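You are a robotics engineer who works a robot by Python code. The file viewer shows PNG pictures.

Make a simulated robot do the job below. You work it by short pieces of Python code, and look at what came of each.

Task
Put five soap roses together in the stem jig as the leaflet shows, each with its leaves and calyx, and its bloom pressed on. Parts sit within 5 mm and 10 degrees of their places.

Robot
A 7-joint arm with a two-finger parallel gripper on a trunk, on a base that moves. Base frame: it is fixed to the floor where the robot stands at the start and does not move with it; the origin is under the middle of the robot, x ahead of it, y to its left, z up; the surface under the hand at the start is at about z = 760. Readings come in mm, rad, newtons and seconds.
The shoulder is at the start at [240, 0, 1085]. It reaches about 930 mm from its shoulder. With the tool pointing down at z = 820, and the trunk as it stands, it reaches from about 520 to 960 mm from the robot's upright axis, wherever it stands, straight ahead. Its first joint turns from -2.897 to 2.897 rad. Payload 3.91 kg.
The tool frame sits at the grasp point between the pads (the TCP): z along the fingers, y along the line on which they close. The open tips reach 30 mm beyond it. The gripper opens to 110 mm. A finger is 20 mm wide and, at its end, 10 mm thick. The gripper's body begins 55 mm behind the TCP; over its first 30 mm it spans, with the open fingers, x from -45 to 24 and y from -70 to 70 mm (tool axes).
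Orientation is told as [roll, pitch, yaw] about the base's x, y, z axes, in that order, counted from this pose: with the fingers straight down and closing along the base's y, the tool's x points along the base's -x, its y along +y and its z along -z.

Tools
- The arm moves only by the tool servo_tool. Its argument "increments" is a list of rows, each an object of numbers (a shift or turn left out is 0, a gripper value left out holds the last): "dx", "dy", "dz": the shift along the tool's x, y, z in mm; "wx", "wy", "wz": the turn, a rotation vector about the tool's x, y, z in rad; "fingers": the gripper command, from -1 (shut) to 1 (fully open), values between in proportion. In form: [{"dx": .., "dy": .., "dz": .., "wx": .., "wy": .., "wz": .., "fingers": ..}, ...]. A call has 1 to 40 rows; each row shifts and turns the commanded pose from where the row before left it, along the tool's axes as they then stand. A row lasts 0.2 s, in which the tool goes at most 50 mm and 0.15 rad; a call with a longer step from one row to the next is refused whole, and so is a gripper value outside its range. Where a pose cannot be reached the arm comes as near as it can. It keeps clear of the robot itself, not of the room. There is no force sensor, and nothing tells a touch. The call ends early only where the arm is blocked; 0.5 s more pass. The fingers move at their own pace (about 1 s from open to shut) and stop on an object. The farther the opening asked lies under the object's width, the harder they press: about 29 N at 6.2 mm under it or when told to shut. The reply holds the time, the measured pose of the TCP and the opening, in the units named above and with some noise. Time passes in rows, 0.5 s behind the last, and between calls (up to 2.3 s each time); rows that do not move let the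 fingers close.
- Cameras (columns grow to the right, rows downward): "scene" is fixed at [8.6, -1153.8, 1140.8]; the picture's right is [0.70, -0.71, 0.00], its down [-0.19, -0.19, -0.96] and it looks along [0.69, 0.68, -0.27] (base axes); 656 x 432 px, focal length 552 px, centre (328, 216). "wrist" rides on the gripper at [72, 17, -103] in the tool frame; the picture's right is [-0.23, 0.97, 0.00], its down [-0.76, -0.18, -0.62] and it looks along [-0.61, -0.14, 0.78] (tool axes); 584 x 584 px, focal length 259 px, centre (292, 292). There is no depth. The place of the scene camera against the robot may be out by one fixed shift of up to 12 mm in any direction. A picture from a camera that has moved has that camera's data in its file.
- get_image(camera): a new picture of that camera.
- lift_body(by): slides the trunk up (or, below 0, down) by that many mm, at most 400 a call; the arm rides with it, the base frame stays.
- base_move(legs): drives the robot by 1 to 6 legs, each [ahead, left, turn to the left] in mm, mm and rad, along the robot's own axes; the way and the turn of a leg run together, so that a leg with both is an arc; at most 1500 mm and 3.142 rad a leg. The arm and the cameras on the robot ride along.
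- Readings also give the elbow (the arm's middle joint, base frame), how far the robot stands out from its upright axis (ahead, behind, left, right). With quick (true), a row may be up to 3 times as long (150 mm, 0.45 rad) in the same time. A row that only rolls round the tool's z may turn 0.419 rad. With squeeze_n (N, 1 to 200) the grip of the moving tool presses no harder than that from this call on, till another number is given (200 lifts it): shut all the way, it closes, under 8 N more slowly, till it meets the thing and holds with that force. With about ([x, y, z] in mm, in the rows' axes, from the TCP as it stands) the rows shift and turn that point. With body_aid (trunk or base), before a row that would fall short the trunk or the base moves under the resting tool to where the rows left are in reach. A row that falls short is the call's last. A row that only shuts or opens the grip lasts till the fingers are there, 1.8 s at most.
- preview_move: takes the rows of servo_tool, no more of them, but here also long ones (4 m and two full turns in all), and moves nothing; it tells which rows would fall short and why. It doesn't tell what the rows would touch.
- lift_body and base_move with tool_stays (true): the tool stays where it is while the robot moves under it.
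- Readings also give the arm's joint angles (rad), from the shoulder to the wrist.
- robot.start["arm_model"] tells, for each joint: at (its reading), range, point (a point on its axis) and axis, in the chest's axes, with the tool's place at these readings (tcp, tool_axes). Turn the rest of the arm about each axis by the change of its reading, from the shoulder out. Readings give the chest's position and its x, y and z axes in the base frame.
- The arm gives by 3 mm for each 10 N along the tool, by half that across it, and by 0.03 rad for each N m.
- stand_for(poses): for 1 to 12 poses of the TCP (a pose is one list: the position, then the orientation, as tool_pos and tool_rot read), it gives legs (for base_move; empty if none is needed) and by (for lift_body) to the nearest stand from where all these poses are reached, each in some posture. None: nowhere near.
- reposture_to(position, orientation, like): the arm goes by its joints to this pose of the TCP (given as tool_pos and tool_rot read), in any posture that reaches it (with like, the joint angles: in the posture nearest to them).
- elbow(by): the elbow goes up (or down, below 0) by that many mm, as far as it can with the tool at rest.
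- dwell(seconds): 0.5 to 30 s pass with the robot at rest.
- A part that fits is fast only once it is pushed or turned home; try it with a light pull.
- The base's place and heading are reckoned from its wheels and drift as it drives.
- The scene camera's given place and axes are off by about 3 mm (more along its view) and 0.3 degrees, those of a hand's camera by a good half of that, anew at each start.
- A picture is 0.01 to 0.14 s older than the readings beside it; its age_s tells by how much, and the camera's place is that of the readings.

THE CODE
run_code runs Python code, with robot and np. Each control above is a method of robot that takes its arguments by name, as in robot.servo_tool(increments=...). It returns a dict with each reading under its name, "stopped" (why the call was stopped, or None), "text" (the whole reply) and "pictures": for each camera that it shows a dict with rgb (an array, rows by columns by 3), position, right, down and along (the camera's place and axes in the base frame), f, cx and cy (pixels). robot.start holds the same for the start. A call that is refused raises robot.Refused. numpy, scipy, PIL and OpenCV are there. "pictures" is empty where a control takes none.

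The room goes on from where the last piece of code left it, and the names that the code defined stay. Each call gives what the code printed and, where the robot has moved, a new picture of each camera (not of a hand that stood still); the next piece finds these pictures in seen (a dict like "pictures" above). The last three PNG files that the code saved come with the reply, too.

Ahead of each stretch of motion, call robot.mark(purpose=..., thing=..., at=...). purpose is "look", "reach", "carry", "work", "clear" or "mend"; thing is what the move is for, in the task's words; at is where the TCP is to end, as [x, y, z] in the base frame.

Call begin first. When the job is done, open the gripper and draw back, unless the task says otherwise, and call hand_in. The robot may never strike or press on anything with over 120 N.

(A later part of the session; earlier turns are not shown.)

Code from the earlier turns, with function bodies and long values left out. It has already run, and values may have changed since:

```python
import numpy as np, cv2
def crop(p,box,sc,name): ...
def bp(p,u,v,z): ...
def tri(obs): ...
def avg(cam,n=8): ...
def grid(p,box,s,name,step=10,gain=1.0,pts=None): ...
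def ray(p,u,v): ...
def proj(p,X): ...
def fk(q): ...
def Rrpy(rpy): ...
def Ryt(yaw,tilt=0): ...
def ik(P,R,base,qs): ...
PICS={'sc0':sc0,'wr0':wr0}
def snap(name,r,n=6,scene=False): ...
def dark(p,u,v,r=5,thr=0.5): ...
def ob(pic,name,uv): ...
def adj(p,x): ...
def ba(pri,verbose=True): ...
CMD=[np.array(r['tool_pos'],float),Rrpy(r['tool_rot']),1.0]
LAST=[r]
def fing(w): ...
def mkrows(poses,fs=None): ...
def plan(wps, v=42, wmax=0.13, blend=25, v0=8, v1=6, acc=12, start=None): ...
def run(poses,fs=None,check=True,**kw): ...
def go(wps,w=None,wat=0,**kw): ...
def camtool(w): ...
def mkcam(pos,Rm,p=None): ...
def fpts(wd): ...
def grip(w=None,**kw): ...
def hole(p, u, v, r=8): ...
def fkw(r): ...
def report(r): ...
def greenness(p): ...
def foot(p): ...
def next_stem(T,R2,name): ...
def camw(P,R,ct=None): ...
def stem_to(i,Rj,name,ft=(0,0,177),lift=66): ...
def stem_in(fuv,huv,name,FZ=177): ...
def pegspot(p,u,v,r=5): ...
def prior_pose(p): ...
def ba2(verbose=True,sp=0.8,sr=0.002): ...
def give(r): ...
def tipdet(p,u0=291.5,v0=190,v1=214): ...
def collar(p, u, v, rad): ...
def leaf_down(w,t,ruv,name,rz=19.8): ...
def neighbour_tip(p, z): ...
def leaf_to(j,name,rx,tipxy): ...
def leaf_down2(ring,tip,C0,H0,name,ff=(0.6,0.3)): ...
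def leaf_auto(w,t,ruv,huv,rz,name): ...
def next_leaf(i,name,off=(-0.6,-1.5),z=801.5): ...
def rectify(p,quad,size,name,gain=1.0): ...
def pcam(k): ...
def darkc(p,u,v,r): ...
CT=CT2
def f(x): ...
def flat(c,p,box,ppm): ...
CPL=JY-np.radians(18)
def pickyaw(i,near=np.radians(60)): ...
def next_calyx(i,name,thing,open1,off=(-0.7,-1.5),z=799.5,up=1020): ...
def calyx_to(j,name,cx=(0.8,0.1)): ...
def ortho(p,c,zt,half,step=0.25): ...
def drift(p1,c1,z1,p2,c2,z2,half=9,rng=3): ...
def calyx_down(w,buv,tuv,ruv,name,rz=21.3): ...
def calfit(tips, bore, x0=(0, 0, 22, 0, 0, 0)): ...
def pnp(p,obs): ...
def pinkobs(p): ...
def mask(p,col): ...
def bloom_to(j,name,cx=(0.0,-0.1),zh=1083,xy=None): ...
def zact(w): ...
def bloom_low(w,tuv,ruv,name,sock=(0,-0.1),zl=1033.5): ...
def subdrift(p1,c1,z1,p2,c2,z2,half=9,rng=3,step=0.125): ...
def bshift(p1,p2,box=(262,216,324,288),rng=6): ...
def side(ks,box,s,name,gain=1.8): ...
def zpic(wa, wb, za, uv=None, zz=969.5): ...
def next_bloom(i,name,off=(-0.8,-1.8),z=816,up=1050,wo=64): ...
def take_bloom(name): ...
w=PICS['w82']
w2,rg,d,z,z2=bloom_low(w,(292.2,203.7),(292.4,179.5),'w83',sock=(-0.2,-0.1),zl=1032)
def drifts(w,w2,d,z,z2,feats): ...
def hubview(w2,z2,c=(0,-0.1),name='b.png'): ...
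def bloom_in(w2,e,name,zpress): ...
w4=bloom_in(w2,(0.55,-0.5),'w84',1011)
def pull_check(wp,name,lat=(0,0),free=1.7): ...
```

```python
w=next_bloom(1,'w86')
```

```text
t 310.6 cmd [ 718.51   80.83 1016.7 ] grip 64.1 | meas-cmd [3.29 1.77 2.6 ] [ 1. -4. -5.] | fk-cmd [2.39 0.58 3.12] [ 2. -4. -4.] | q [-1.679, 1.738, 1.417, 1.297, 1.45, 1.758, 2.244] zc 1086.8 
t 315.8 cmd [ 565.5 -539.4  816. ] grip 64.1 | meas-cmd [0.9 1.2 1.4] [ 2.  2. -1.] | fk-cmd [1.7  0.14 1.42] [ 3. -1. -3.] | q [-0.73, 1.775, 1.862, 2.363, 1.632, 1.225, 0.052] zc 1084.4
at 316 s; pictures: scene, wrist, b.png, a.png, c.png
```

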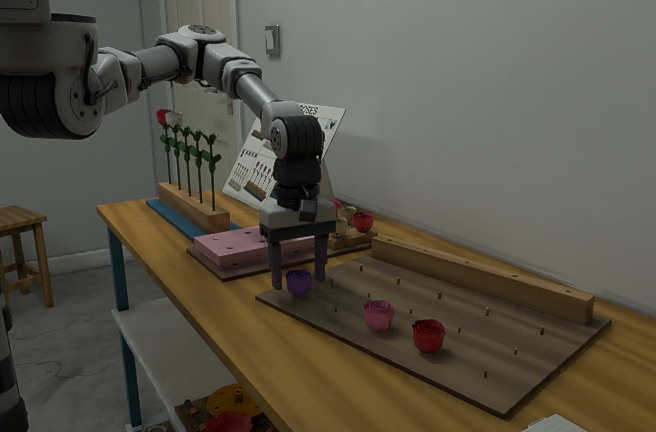

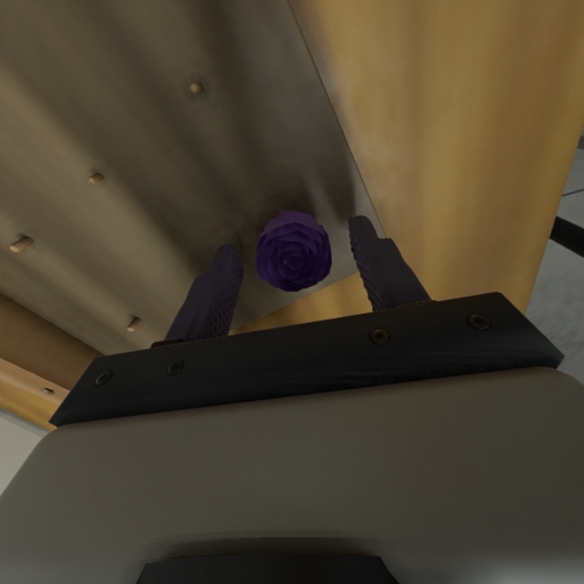

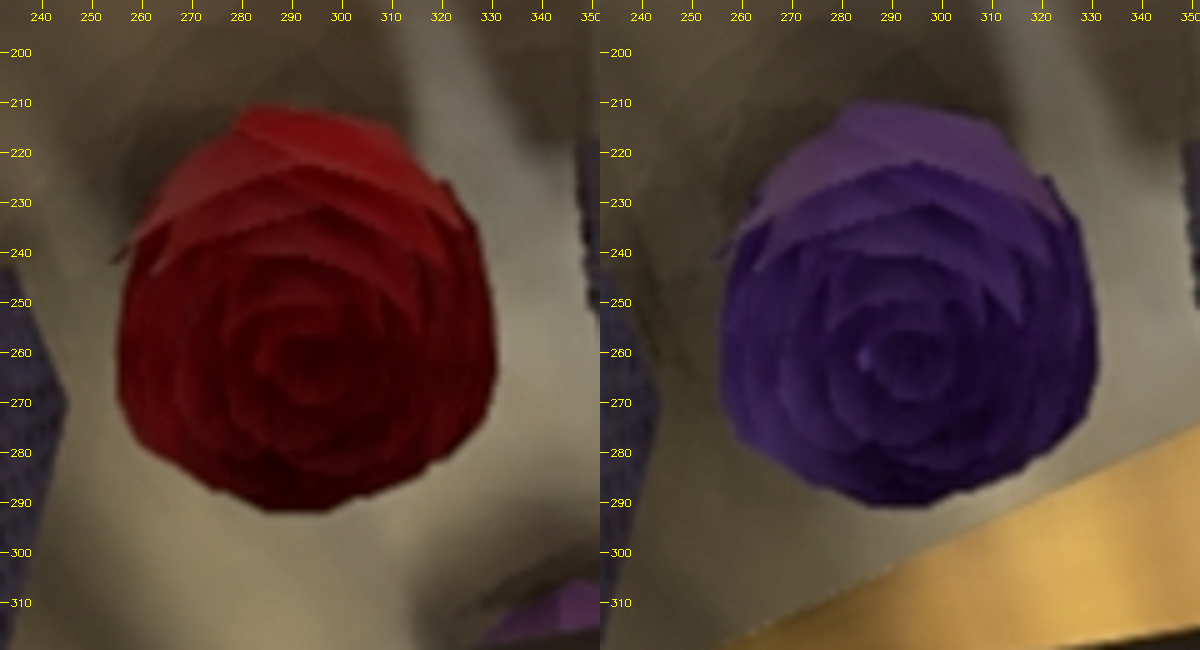

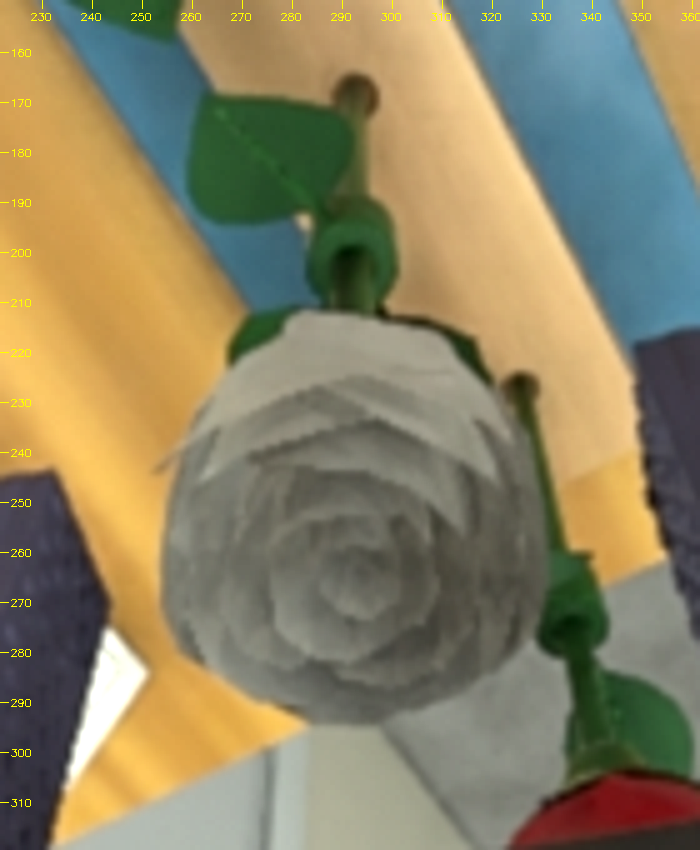

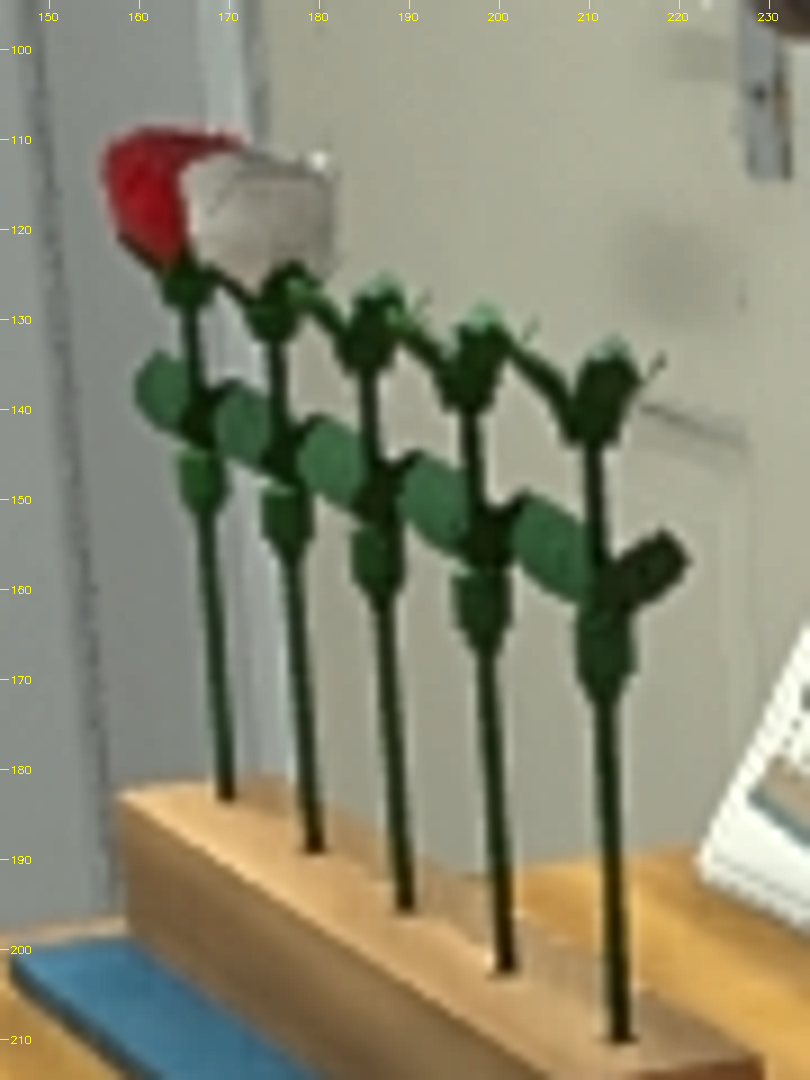

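```python
def bloom_fetch(j,pre,name,xy,zh=1082):
    r=grip(None,squeeze_n=16); wg=snap(pre+'g',r,8)
    print('moved on gripping',bshift(PICS[pre],wg),'z',zact(wg))
    if not 40<r['grip_width']<44: raise RuntimeError('width')
    P0=CMD[0].copy(); R0_=CMD[1]; Rj=Ryt(CPL); T=np.array([xy[0],xy[1],zh])
    robot.mark(purpose='carry',thing='bloom',at=[float(T[0]),float(T[1]),1017])
    r=go([(P0+[0,0,14],R0_,6),(P0+[0,0,50],R0_,25),(P0+[4,22,105],R0_),([650,-235,zh-4],Rj),(T+[-9 if j>1 else -3,-36 if j>1 else -25,3],Rj),(T,Rj)],blend=20,v0=4)
    w=snap(name,r,10,True); print('moved on the way',bshift(wg,w),'z',zact(w),'give',give(r))
    side(['w73',name],(242,150,342,300),6,'a.png',gain=1.6)
    grid(w,(272,180,312,220),20,'b.png',gain=2.2,step=5)
    grid(PICS[name+'s'],(145,70,235,190),9,'c.png',gain=1.7)
    return w
w=bloom_fetch(3,'w86','w87',(700.6,3.0))
```

```text
t 317.4 cmd [ 565.5 -539.4  816. ] grip 41.9 | meas-cmd [1.6 3.3 1.6] [ 2.  2. -1.] | fk-cmd [0.44 0.17 1.46] [ 1. -1. -5.] | q [-0.731, 1.775, 1.862, 2.367, 1.634, 1.223, 0.051] zc 1084.4 
moved on gripping (array([-0.25,  0.88]), 0.88) z 817.5895551044977
t 322.3 cmd [ 700.6    3.  1082. ] grip 41.9 | meas-cmd [2.1 1.9 2.5] [ 0.  0. -1.] | fk-cmd [2.39 0.03 0.71] [-1.  2. -5.] | q [-1.728, 1.836, 1.318, 1.508, 1.312, 1.833, 2.039] zc 1083.5 
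moved on the way (array([0.25, 0.25]), 0.55) z 1084.3986899346278 give 0.7095607516687323
at 322 s; pictures: scene, wrist, a.png, b.png, c.png
```

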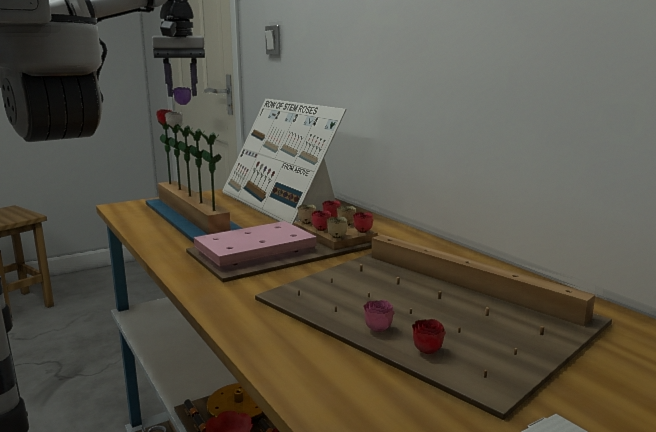

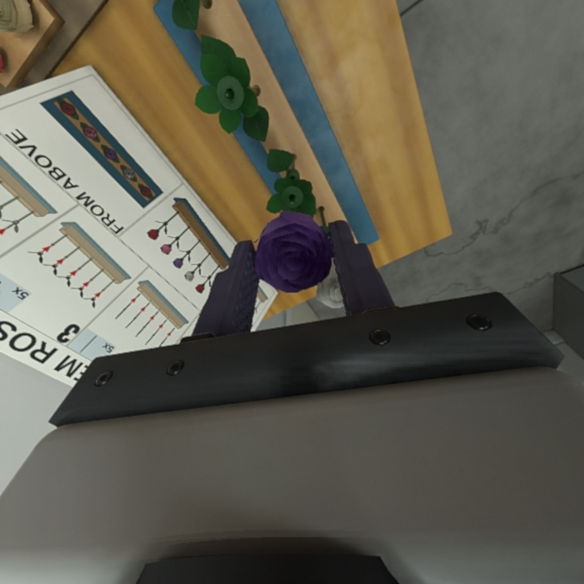

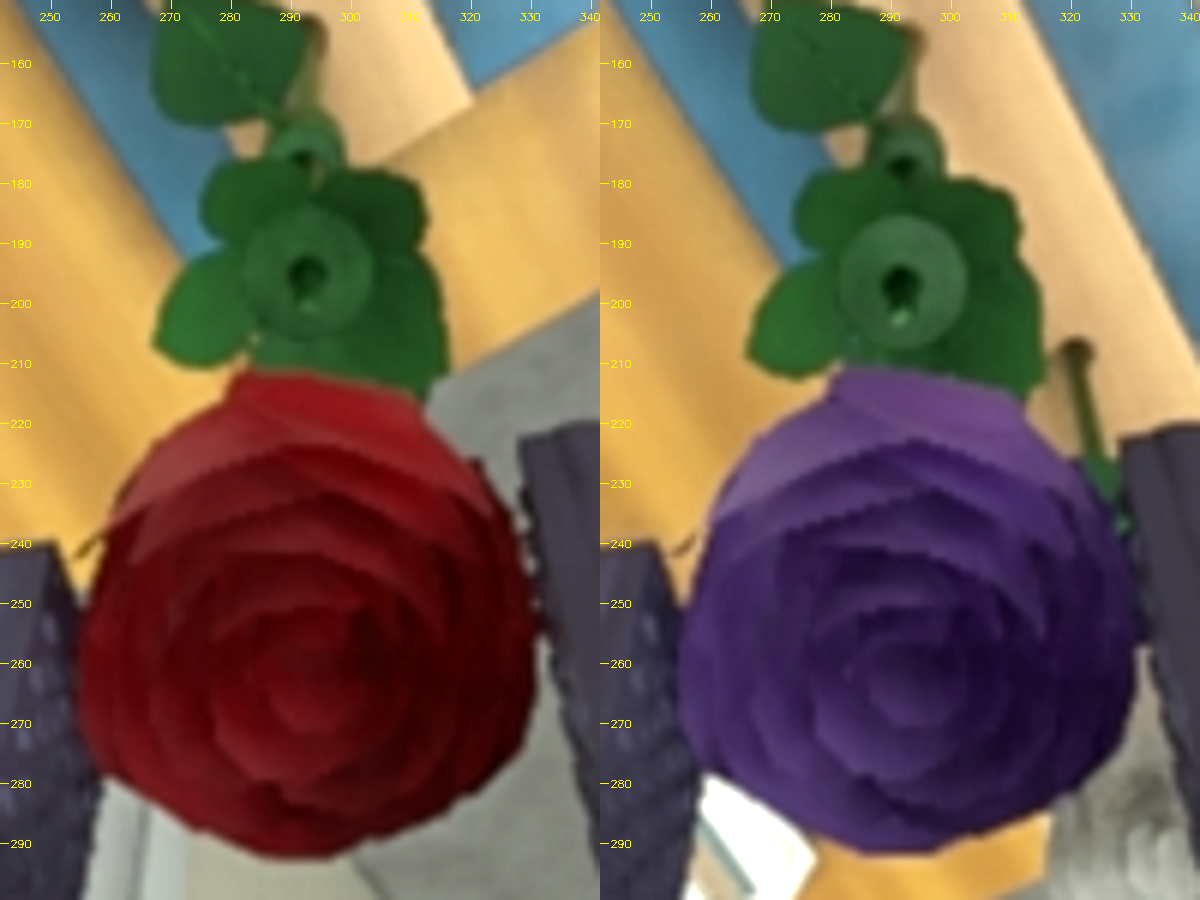

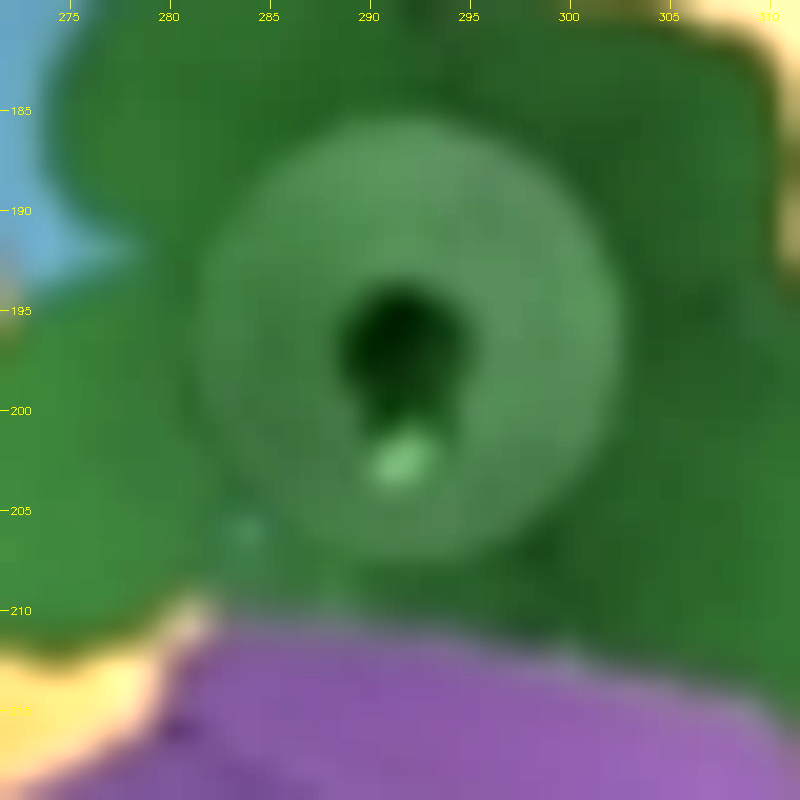

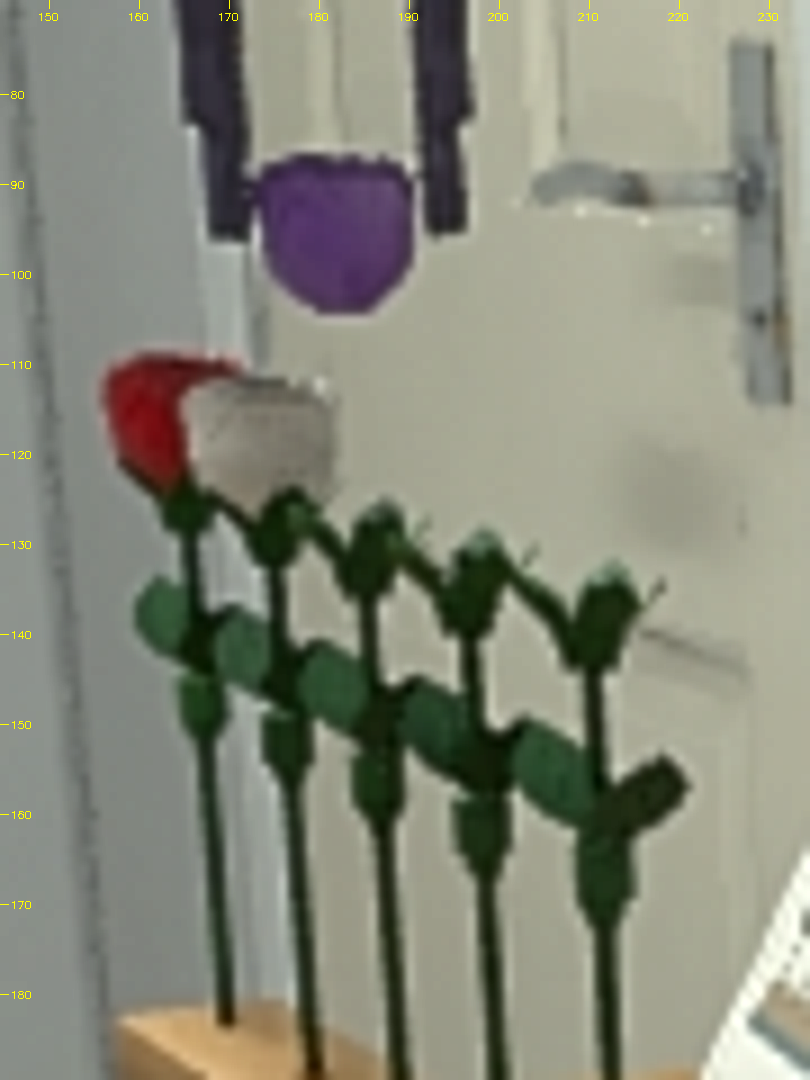

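```python
w=PICS['w87']; z=zact(w); print('hub',bp(CT,291.8,196.8,z-969.5))
w2,rg,d,z,z2=bloom_low(w,(291.7,202.3),(292.2,178),'w88',sock=(0.15,-0.1),zl=1033)
o=drifts(w,w2,d,z,z2,[('hub2',(229,94),969.5,11),('ringfront',(292.3,173.5),918.6,4),('leaf',(276,159),935,13),('hole3',(294,156),816.4,4),('hole4',(320.5,207.5),816.4,5)])
hubview(w2,z2)
```

```text
hub [  0.2   -0.24 114.9 ]
z 1084.3986899346278 tip [ -0.12  -0.4  102.9 ] ring [  1.45   0.49 165.8 ] shift [-0.27 -0.3   0.  ]
t 323.8 cmd [ 701.      3.08 1033.  ] grip 41.9 | meas-cmd [3.2  2.22 0.7 ] [ 2. -1. -1.] | fk-cmd [ 3.27 -0.1   2.17] [ 2. -3. -3.] | q [-1.747, 1.772, 1.368, 1.576, 1.367, 1.766, 2.016] zc 1083.5 
z2 1033.9387707936125 give 2.1665567464383457
hub2 [ 76.3 -25.7 114.9] [0.   0.62] 0.944
ringfront [  5.5   1.5 165.8] [0.38 0.88] 0.965
leaf [ 24.5  -8.9 149.4] [0.5  0.88] 0.936
hole3 [  0.8   2.9 268. ] [0.62 1.25] 0.96
hole4 [-74.1  25.5 268. ] [0.88 0.5 ] 0.923
at 324 s; pictures: scene, wrist, a.png, c.png, b.png
```

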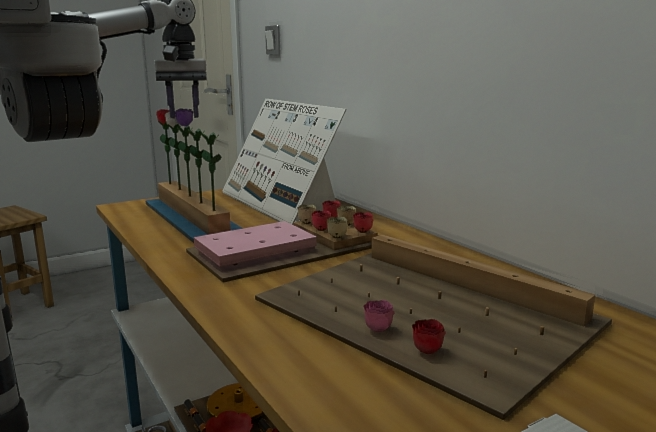

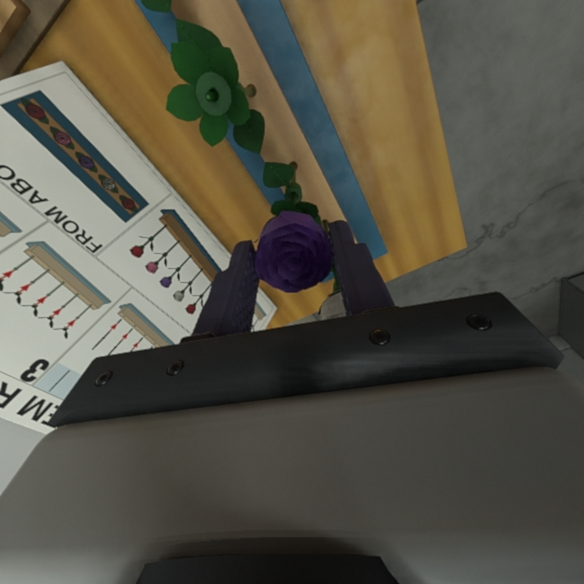

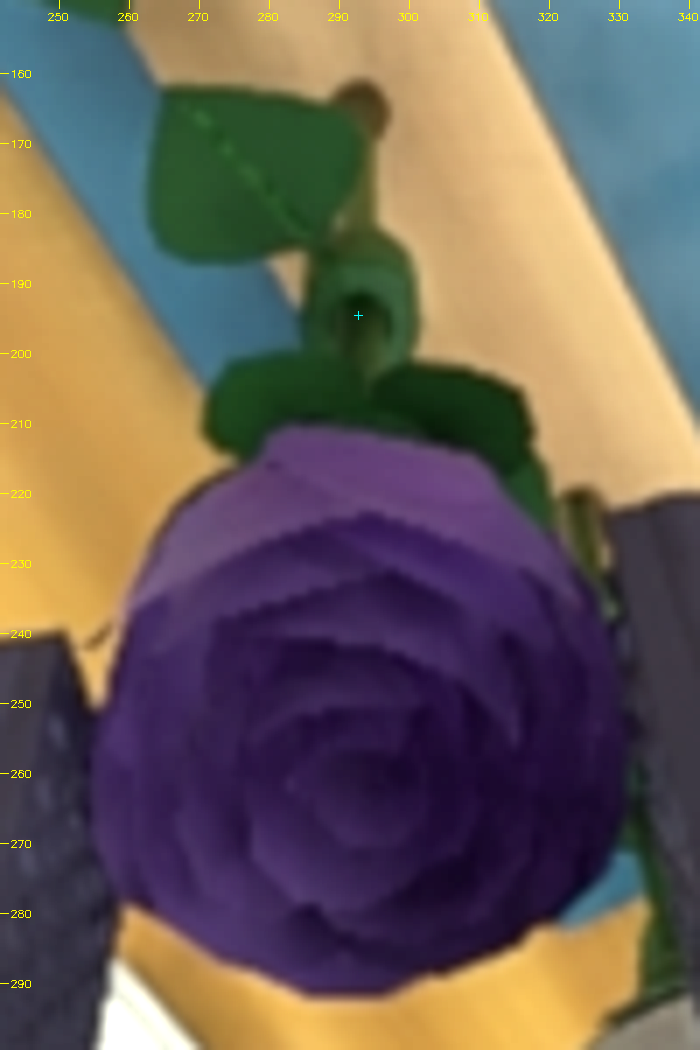

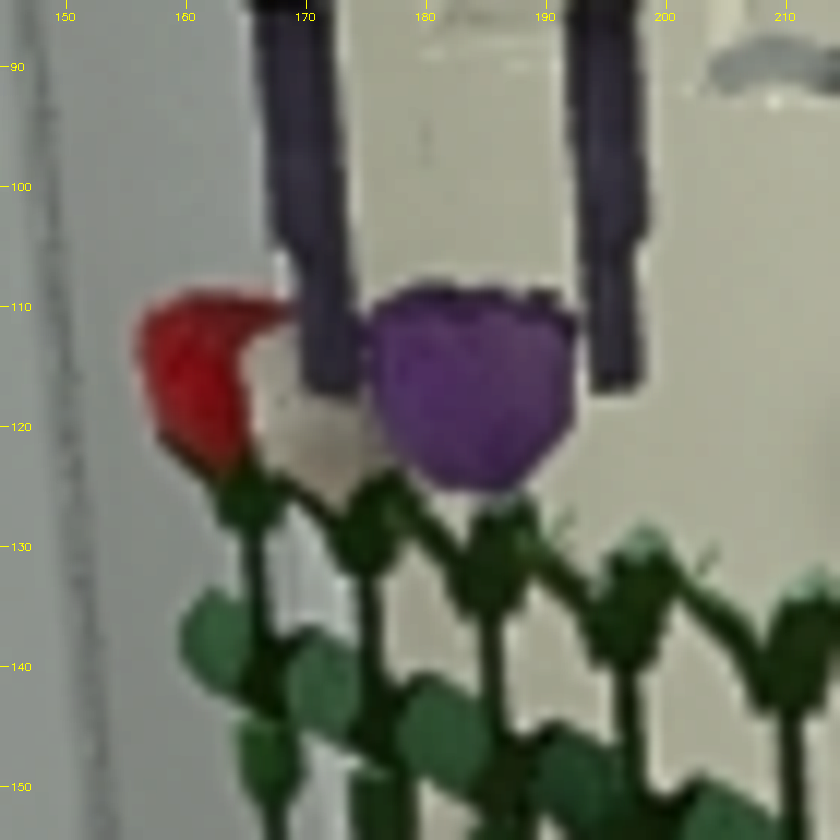

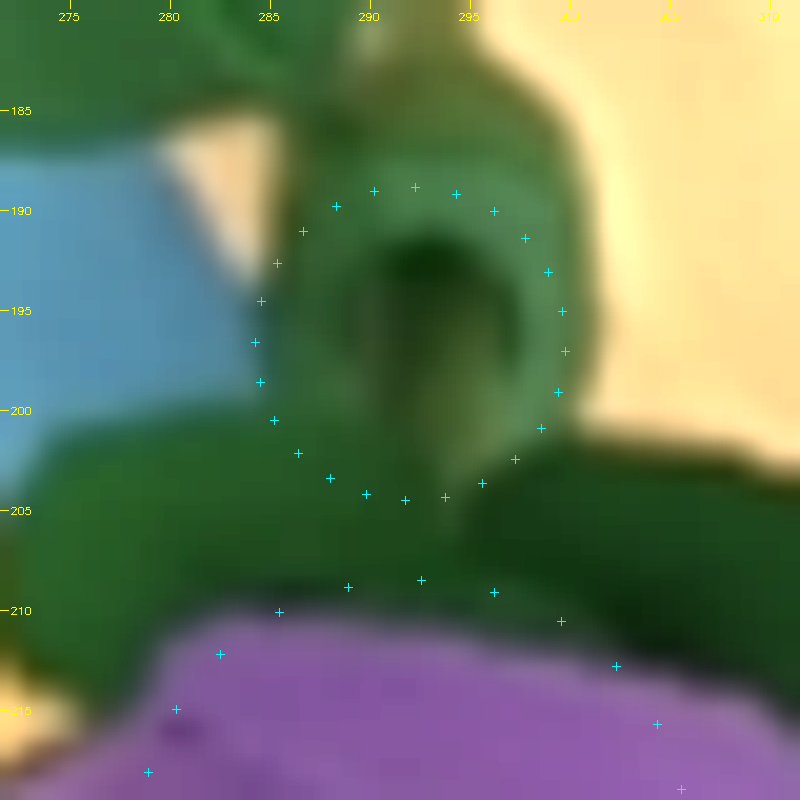

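```python
w4=bloom_in(w2,(0.2,0.75),'w89',1012)
```

```text
t 324.9 cmd [ 700.25    3.29 1024.5 ] grip 41.9 | meas-cmd [4.45 2.61 1.3 ] [ 2. -1. -1.] | fk-cmd [ 2.86 -0.13  0.98] [-1.  0. -3.] | q [-1.752, 1.759, 1.379, 1.587, 1.375, 1.756, 2.014] zc 1083.5 
entered: z 1026.0296732996871 dz -7.909097493925401 give -1.1849383986200337 bloom moved [-0.12  0.12] 0.7
t 326.6 cmd [ 700.25    3.29 1012.  ] grip 41.9 | meas-cmd [2.55 2.21 8.5 ] [ 5. -4. -2.] | fk-cmd [3.55 0.18 8.98] [ 2. -3. -4.] | q [-1.754, 1.751, 1.386, 1.595, 1.386, 1.745, 2.012] zc 1085.1 
pressed: z 1020.5077563325198 give 6.810738833949813 bloom moved (array([0.  , 0.12]), 0.86)
at 327 s; pictures: scene, wrist, a.png, b.png
```

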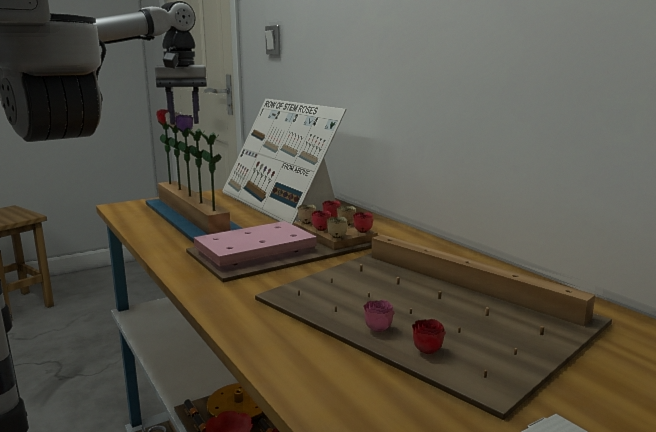

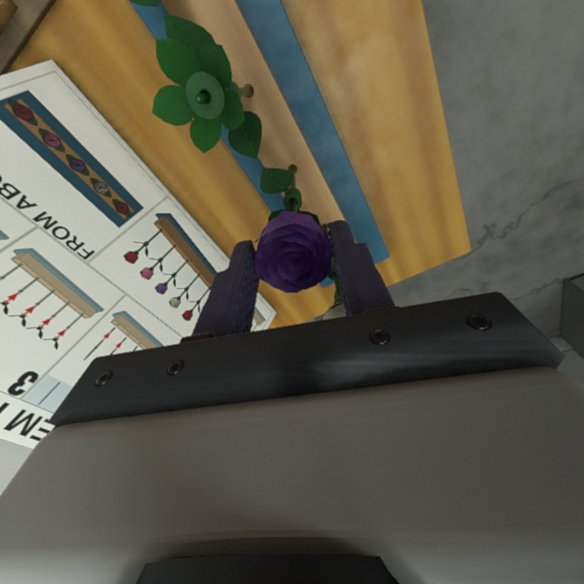

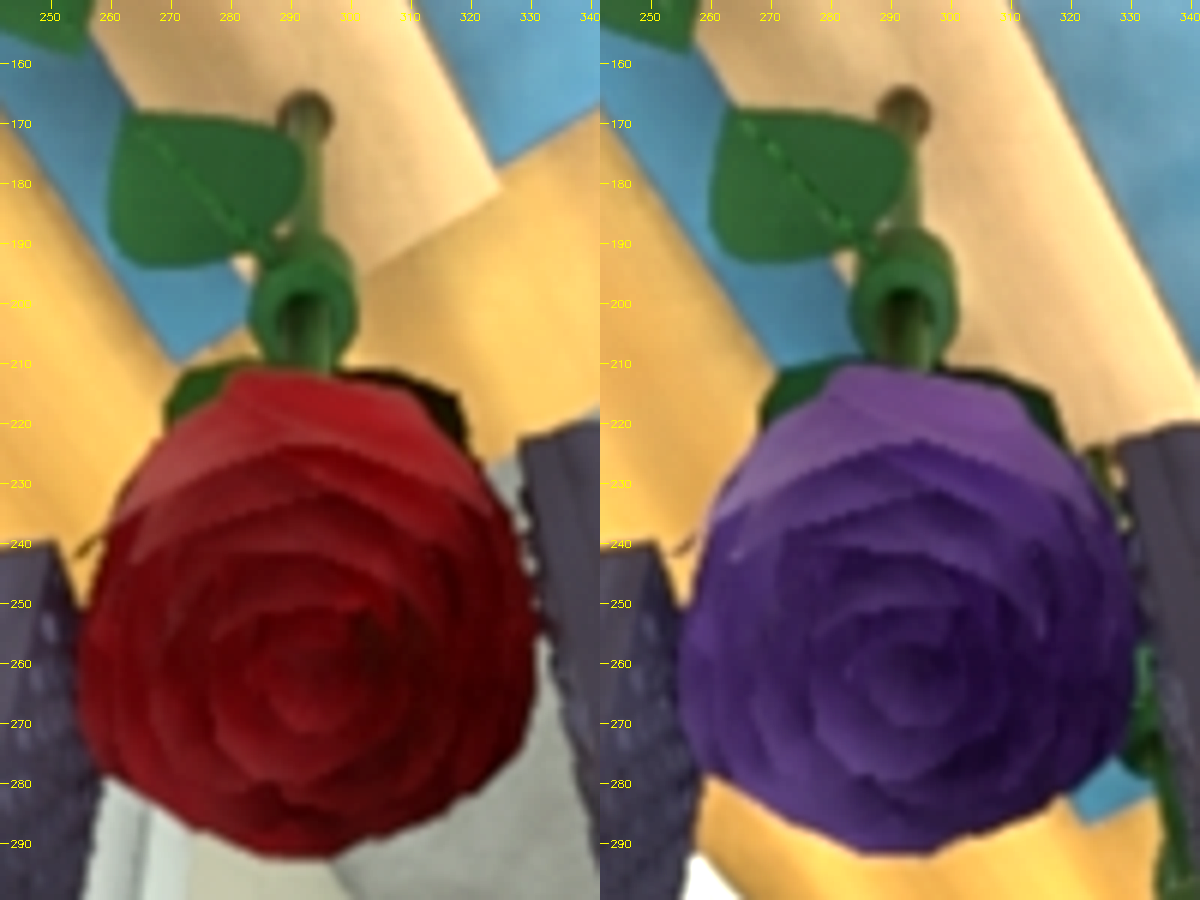

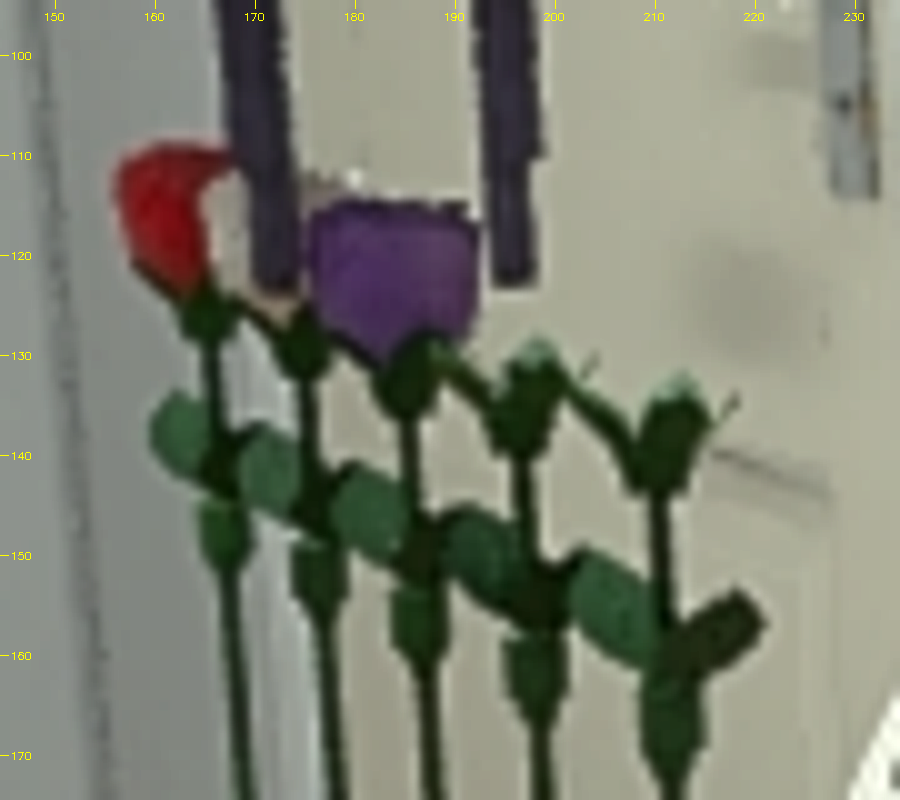

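```python
pull_check(w4,'w90',lat=(0,0))
```

```text
t 327.5 cmd [ 700.25    3.29 1023.81] grip 41.9 | meas-cmd [4.65 0.91 1.69] [ 1. -3. -3.] | fk-cmd [2.34 0.82 1.38] [-0.  0. -4.] | q [-1.754, 1.758, 1.381, 1.588, 1.377, 1.754, 2.016] zc 1084.4 
lifted 4.769939197319786 bloom (array([0., 0.]), 0.92) ring [-0.12 -0.12] 0.7 leaf [0.12 0.  ] 0.93
t 328.3 cmd [ 700.25    3.29 1018.01] grip 41.9 | meas-cmd [3.35 1.01 3.49] [ 1. -3. -3.] | fk-cmd [2.73 0.48 3.02] [-1.  0. -2.] | q [-1.754, 1.752, 1.386, 1.592, 1.382, 1.749, 2.012] zc 1084.6 
down: z 1021.3983405483754 give 3.0152817023597436
at 328 s; pictures: scene, wrist, a.png, b.png, c.png
```

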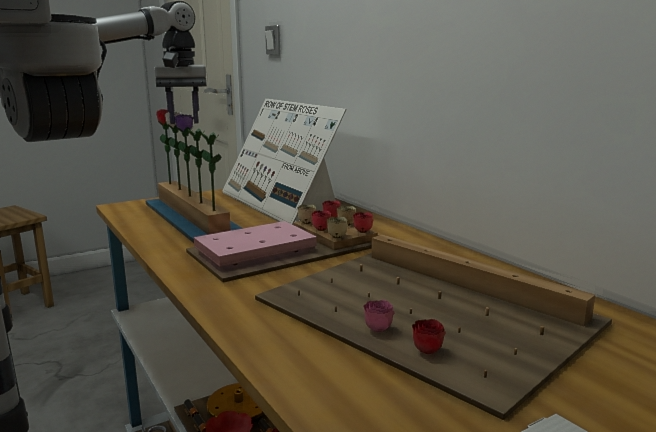

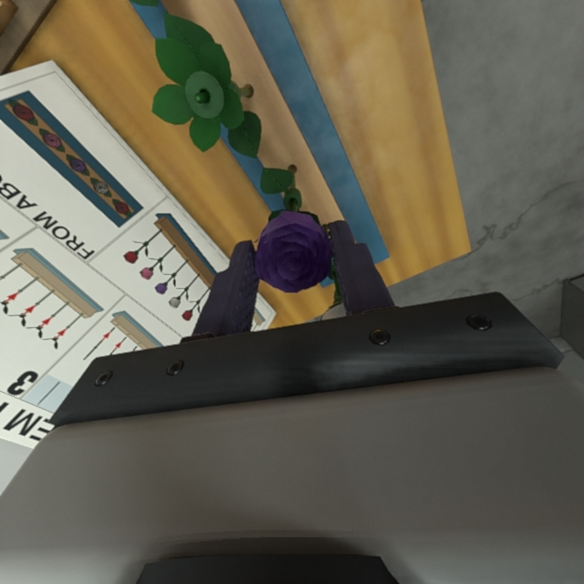

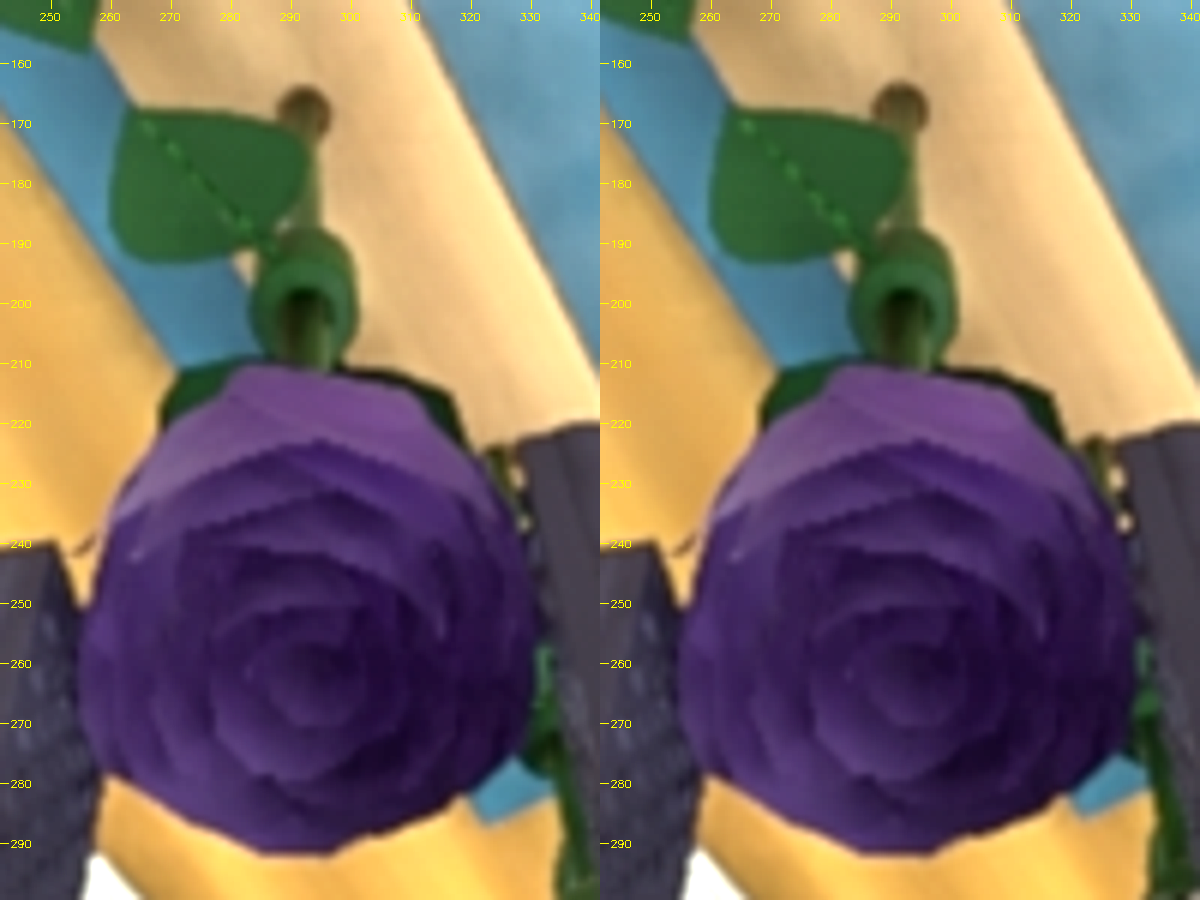

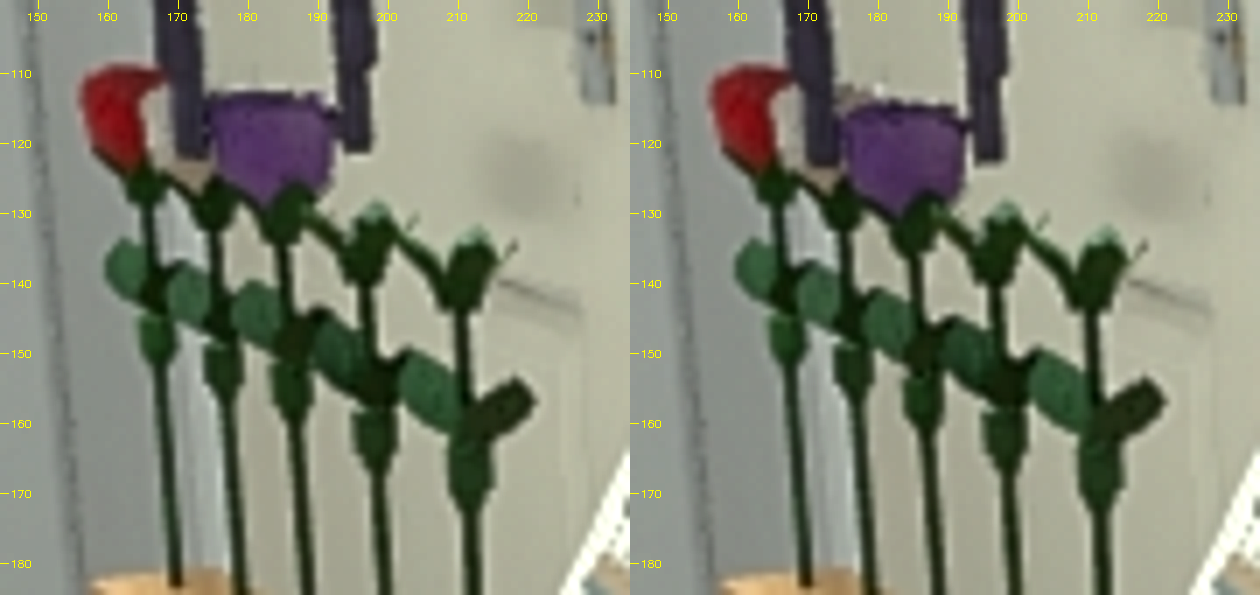

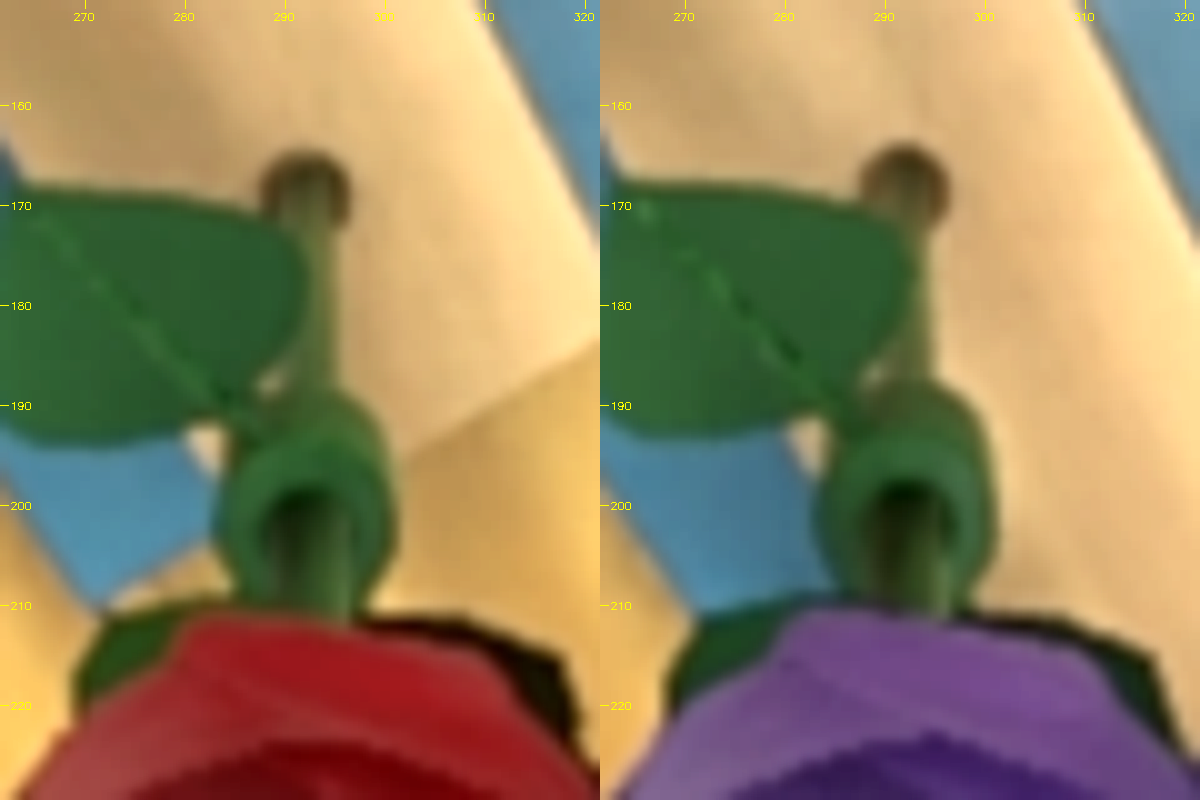

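```python
w=next_bloom(3,'w91')
```

```text
t 329.1 cmd [ 700.25    3.29 1018.01] grip 64.0 | meas-cmd [3.65 1.51 1.69] [ 1. -3. -3.] | fk-cmd [2.4  0.63 2.37] [ 1. -1. -2.] | q [-1.756, 1.751, 1.386, 1.595, 1.384, 1.747, 2.012] zc 1084.5 
t 334.7 cmd [ 564.1 -707.3  816. ] grip 64.0 | meas-cmd [0.9 1.9 1.4] [ 1. -4. -4.] | fk-cmd [0.32 0.73 1.21] [-0. -4. -4.] | q [-0.246, 1.726, 1.845, 1.983, 1.539, 1.26, -0.044] zc 1085.3
at 335 s; pictures: scene, wrist, b.png, a.png, c.png
```

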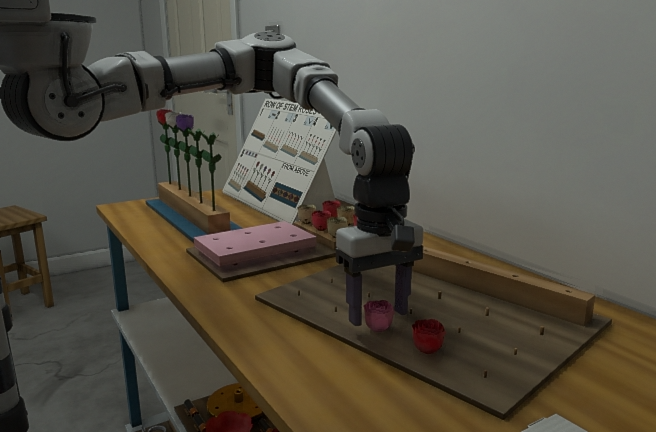

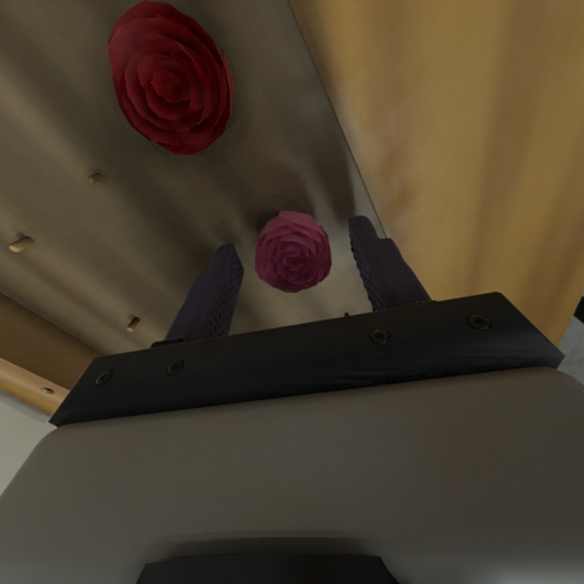

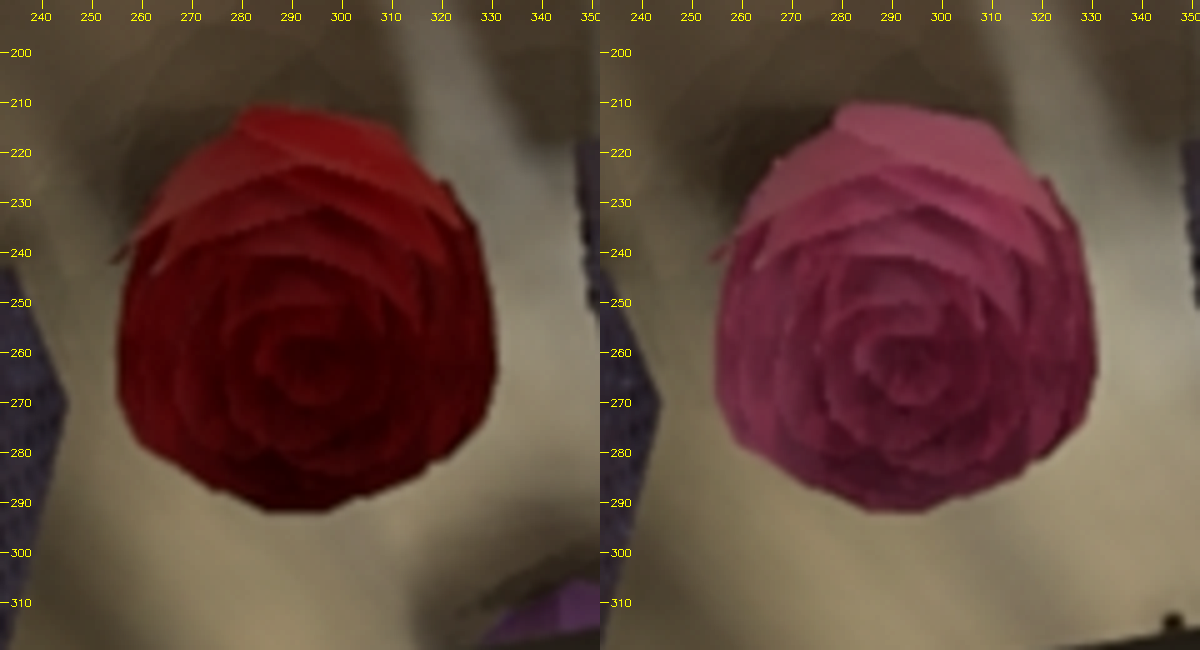

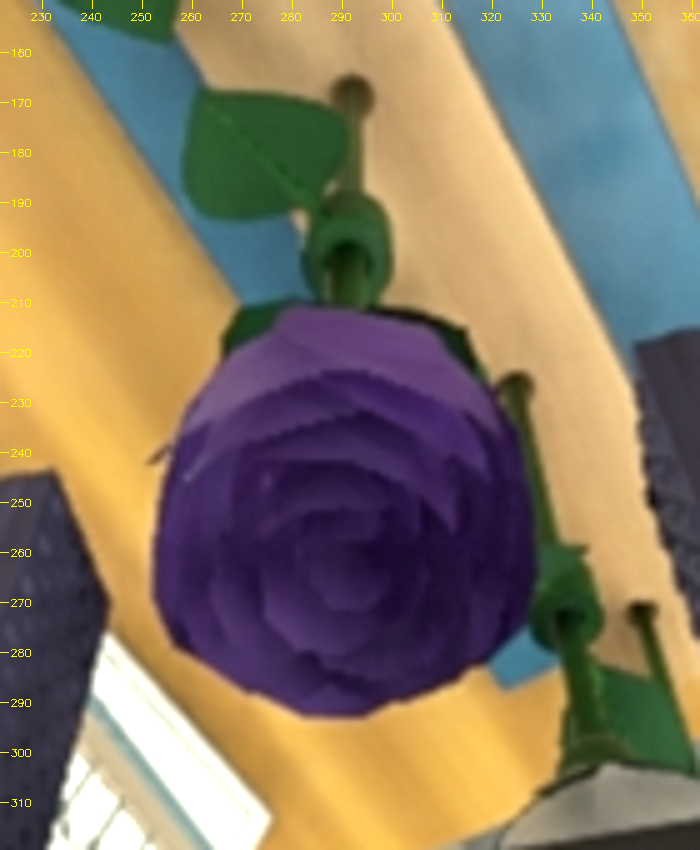

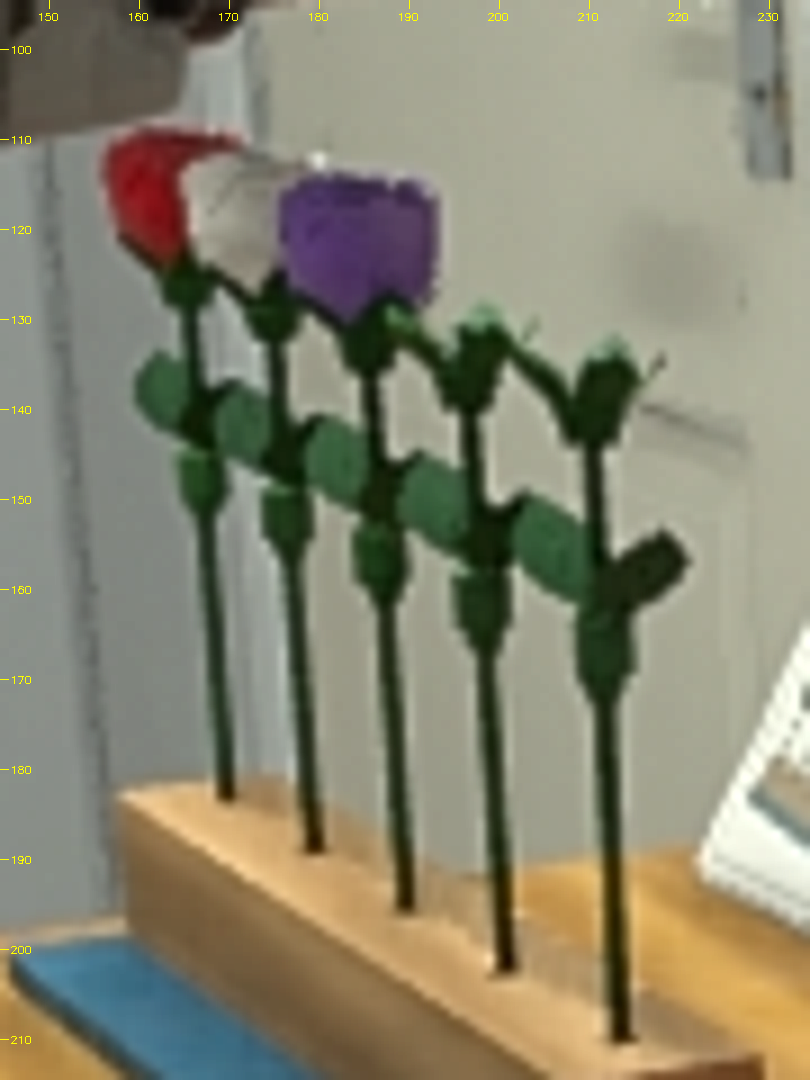

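```python
w=bloom_fetch(2,'w91','w92',(683.0,-75.2))
```

```text
t 336.4 cmd [ 564.1 -707.3  816. ] grip 42.0 | meas-cmd [1.4 2.7 1.5] [-0. -6. -4.] | fk-cmd [0.9  1.1  1.93] [-0. -4. -2.] | q [-0.248, 1.726, 1.843, 1.983, 1.538, 1.262, -0.044] zc 1085.3 
moved on gripping (array([ 0.  , -0.62]), 0.89) z 817.4434746950054
t 341.4 cmd [ 683.   -75.2 1082. ] grip 42.0 | meas-cmd [1.8 1.4 3.5] [-2.  1. -4.] | fk-cmd [1.67 0.44 2.39] [-1. -1. -3.] | q [-1.758, 1.827, 1.25, 1.752, 1.25, 1.827, 1.808] zc 1085.1 
moved on the way (array([0.  , 0.12]), 0.59) z 1085.2215170959857 give 2.3878719838223788
at 341 s; pictures: scene, wrist, a.png, b.png, c.png
```

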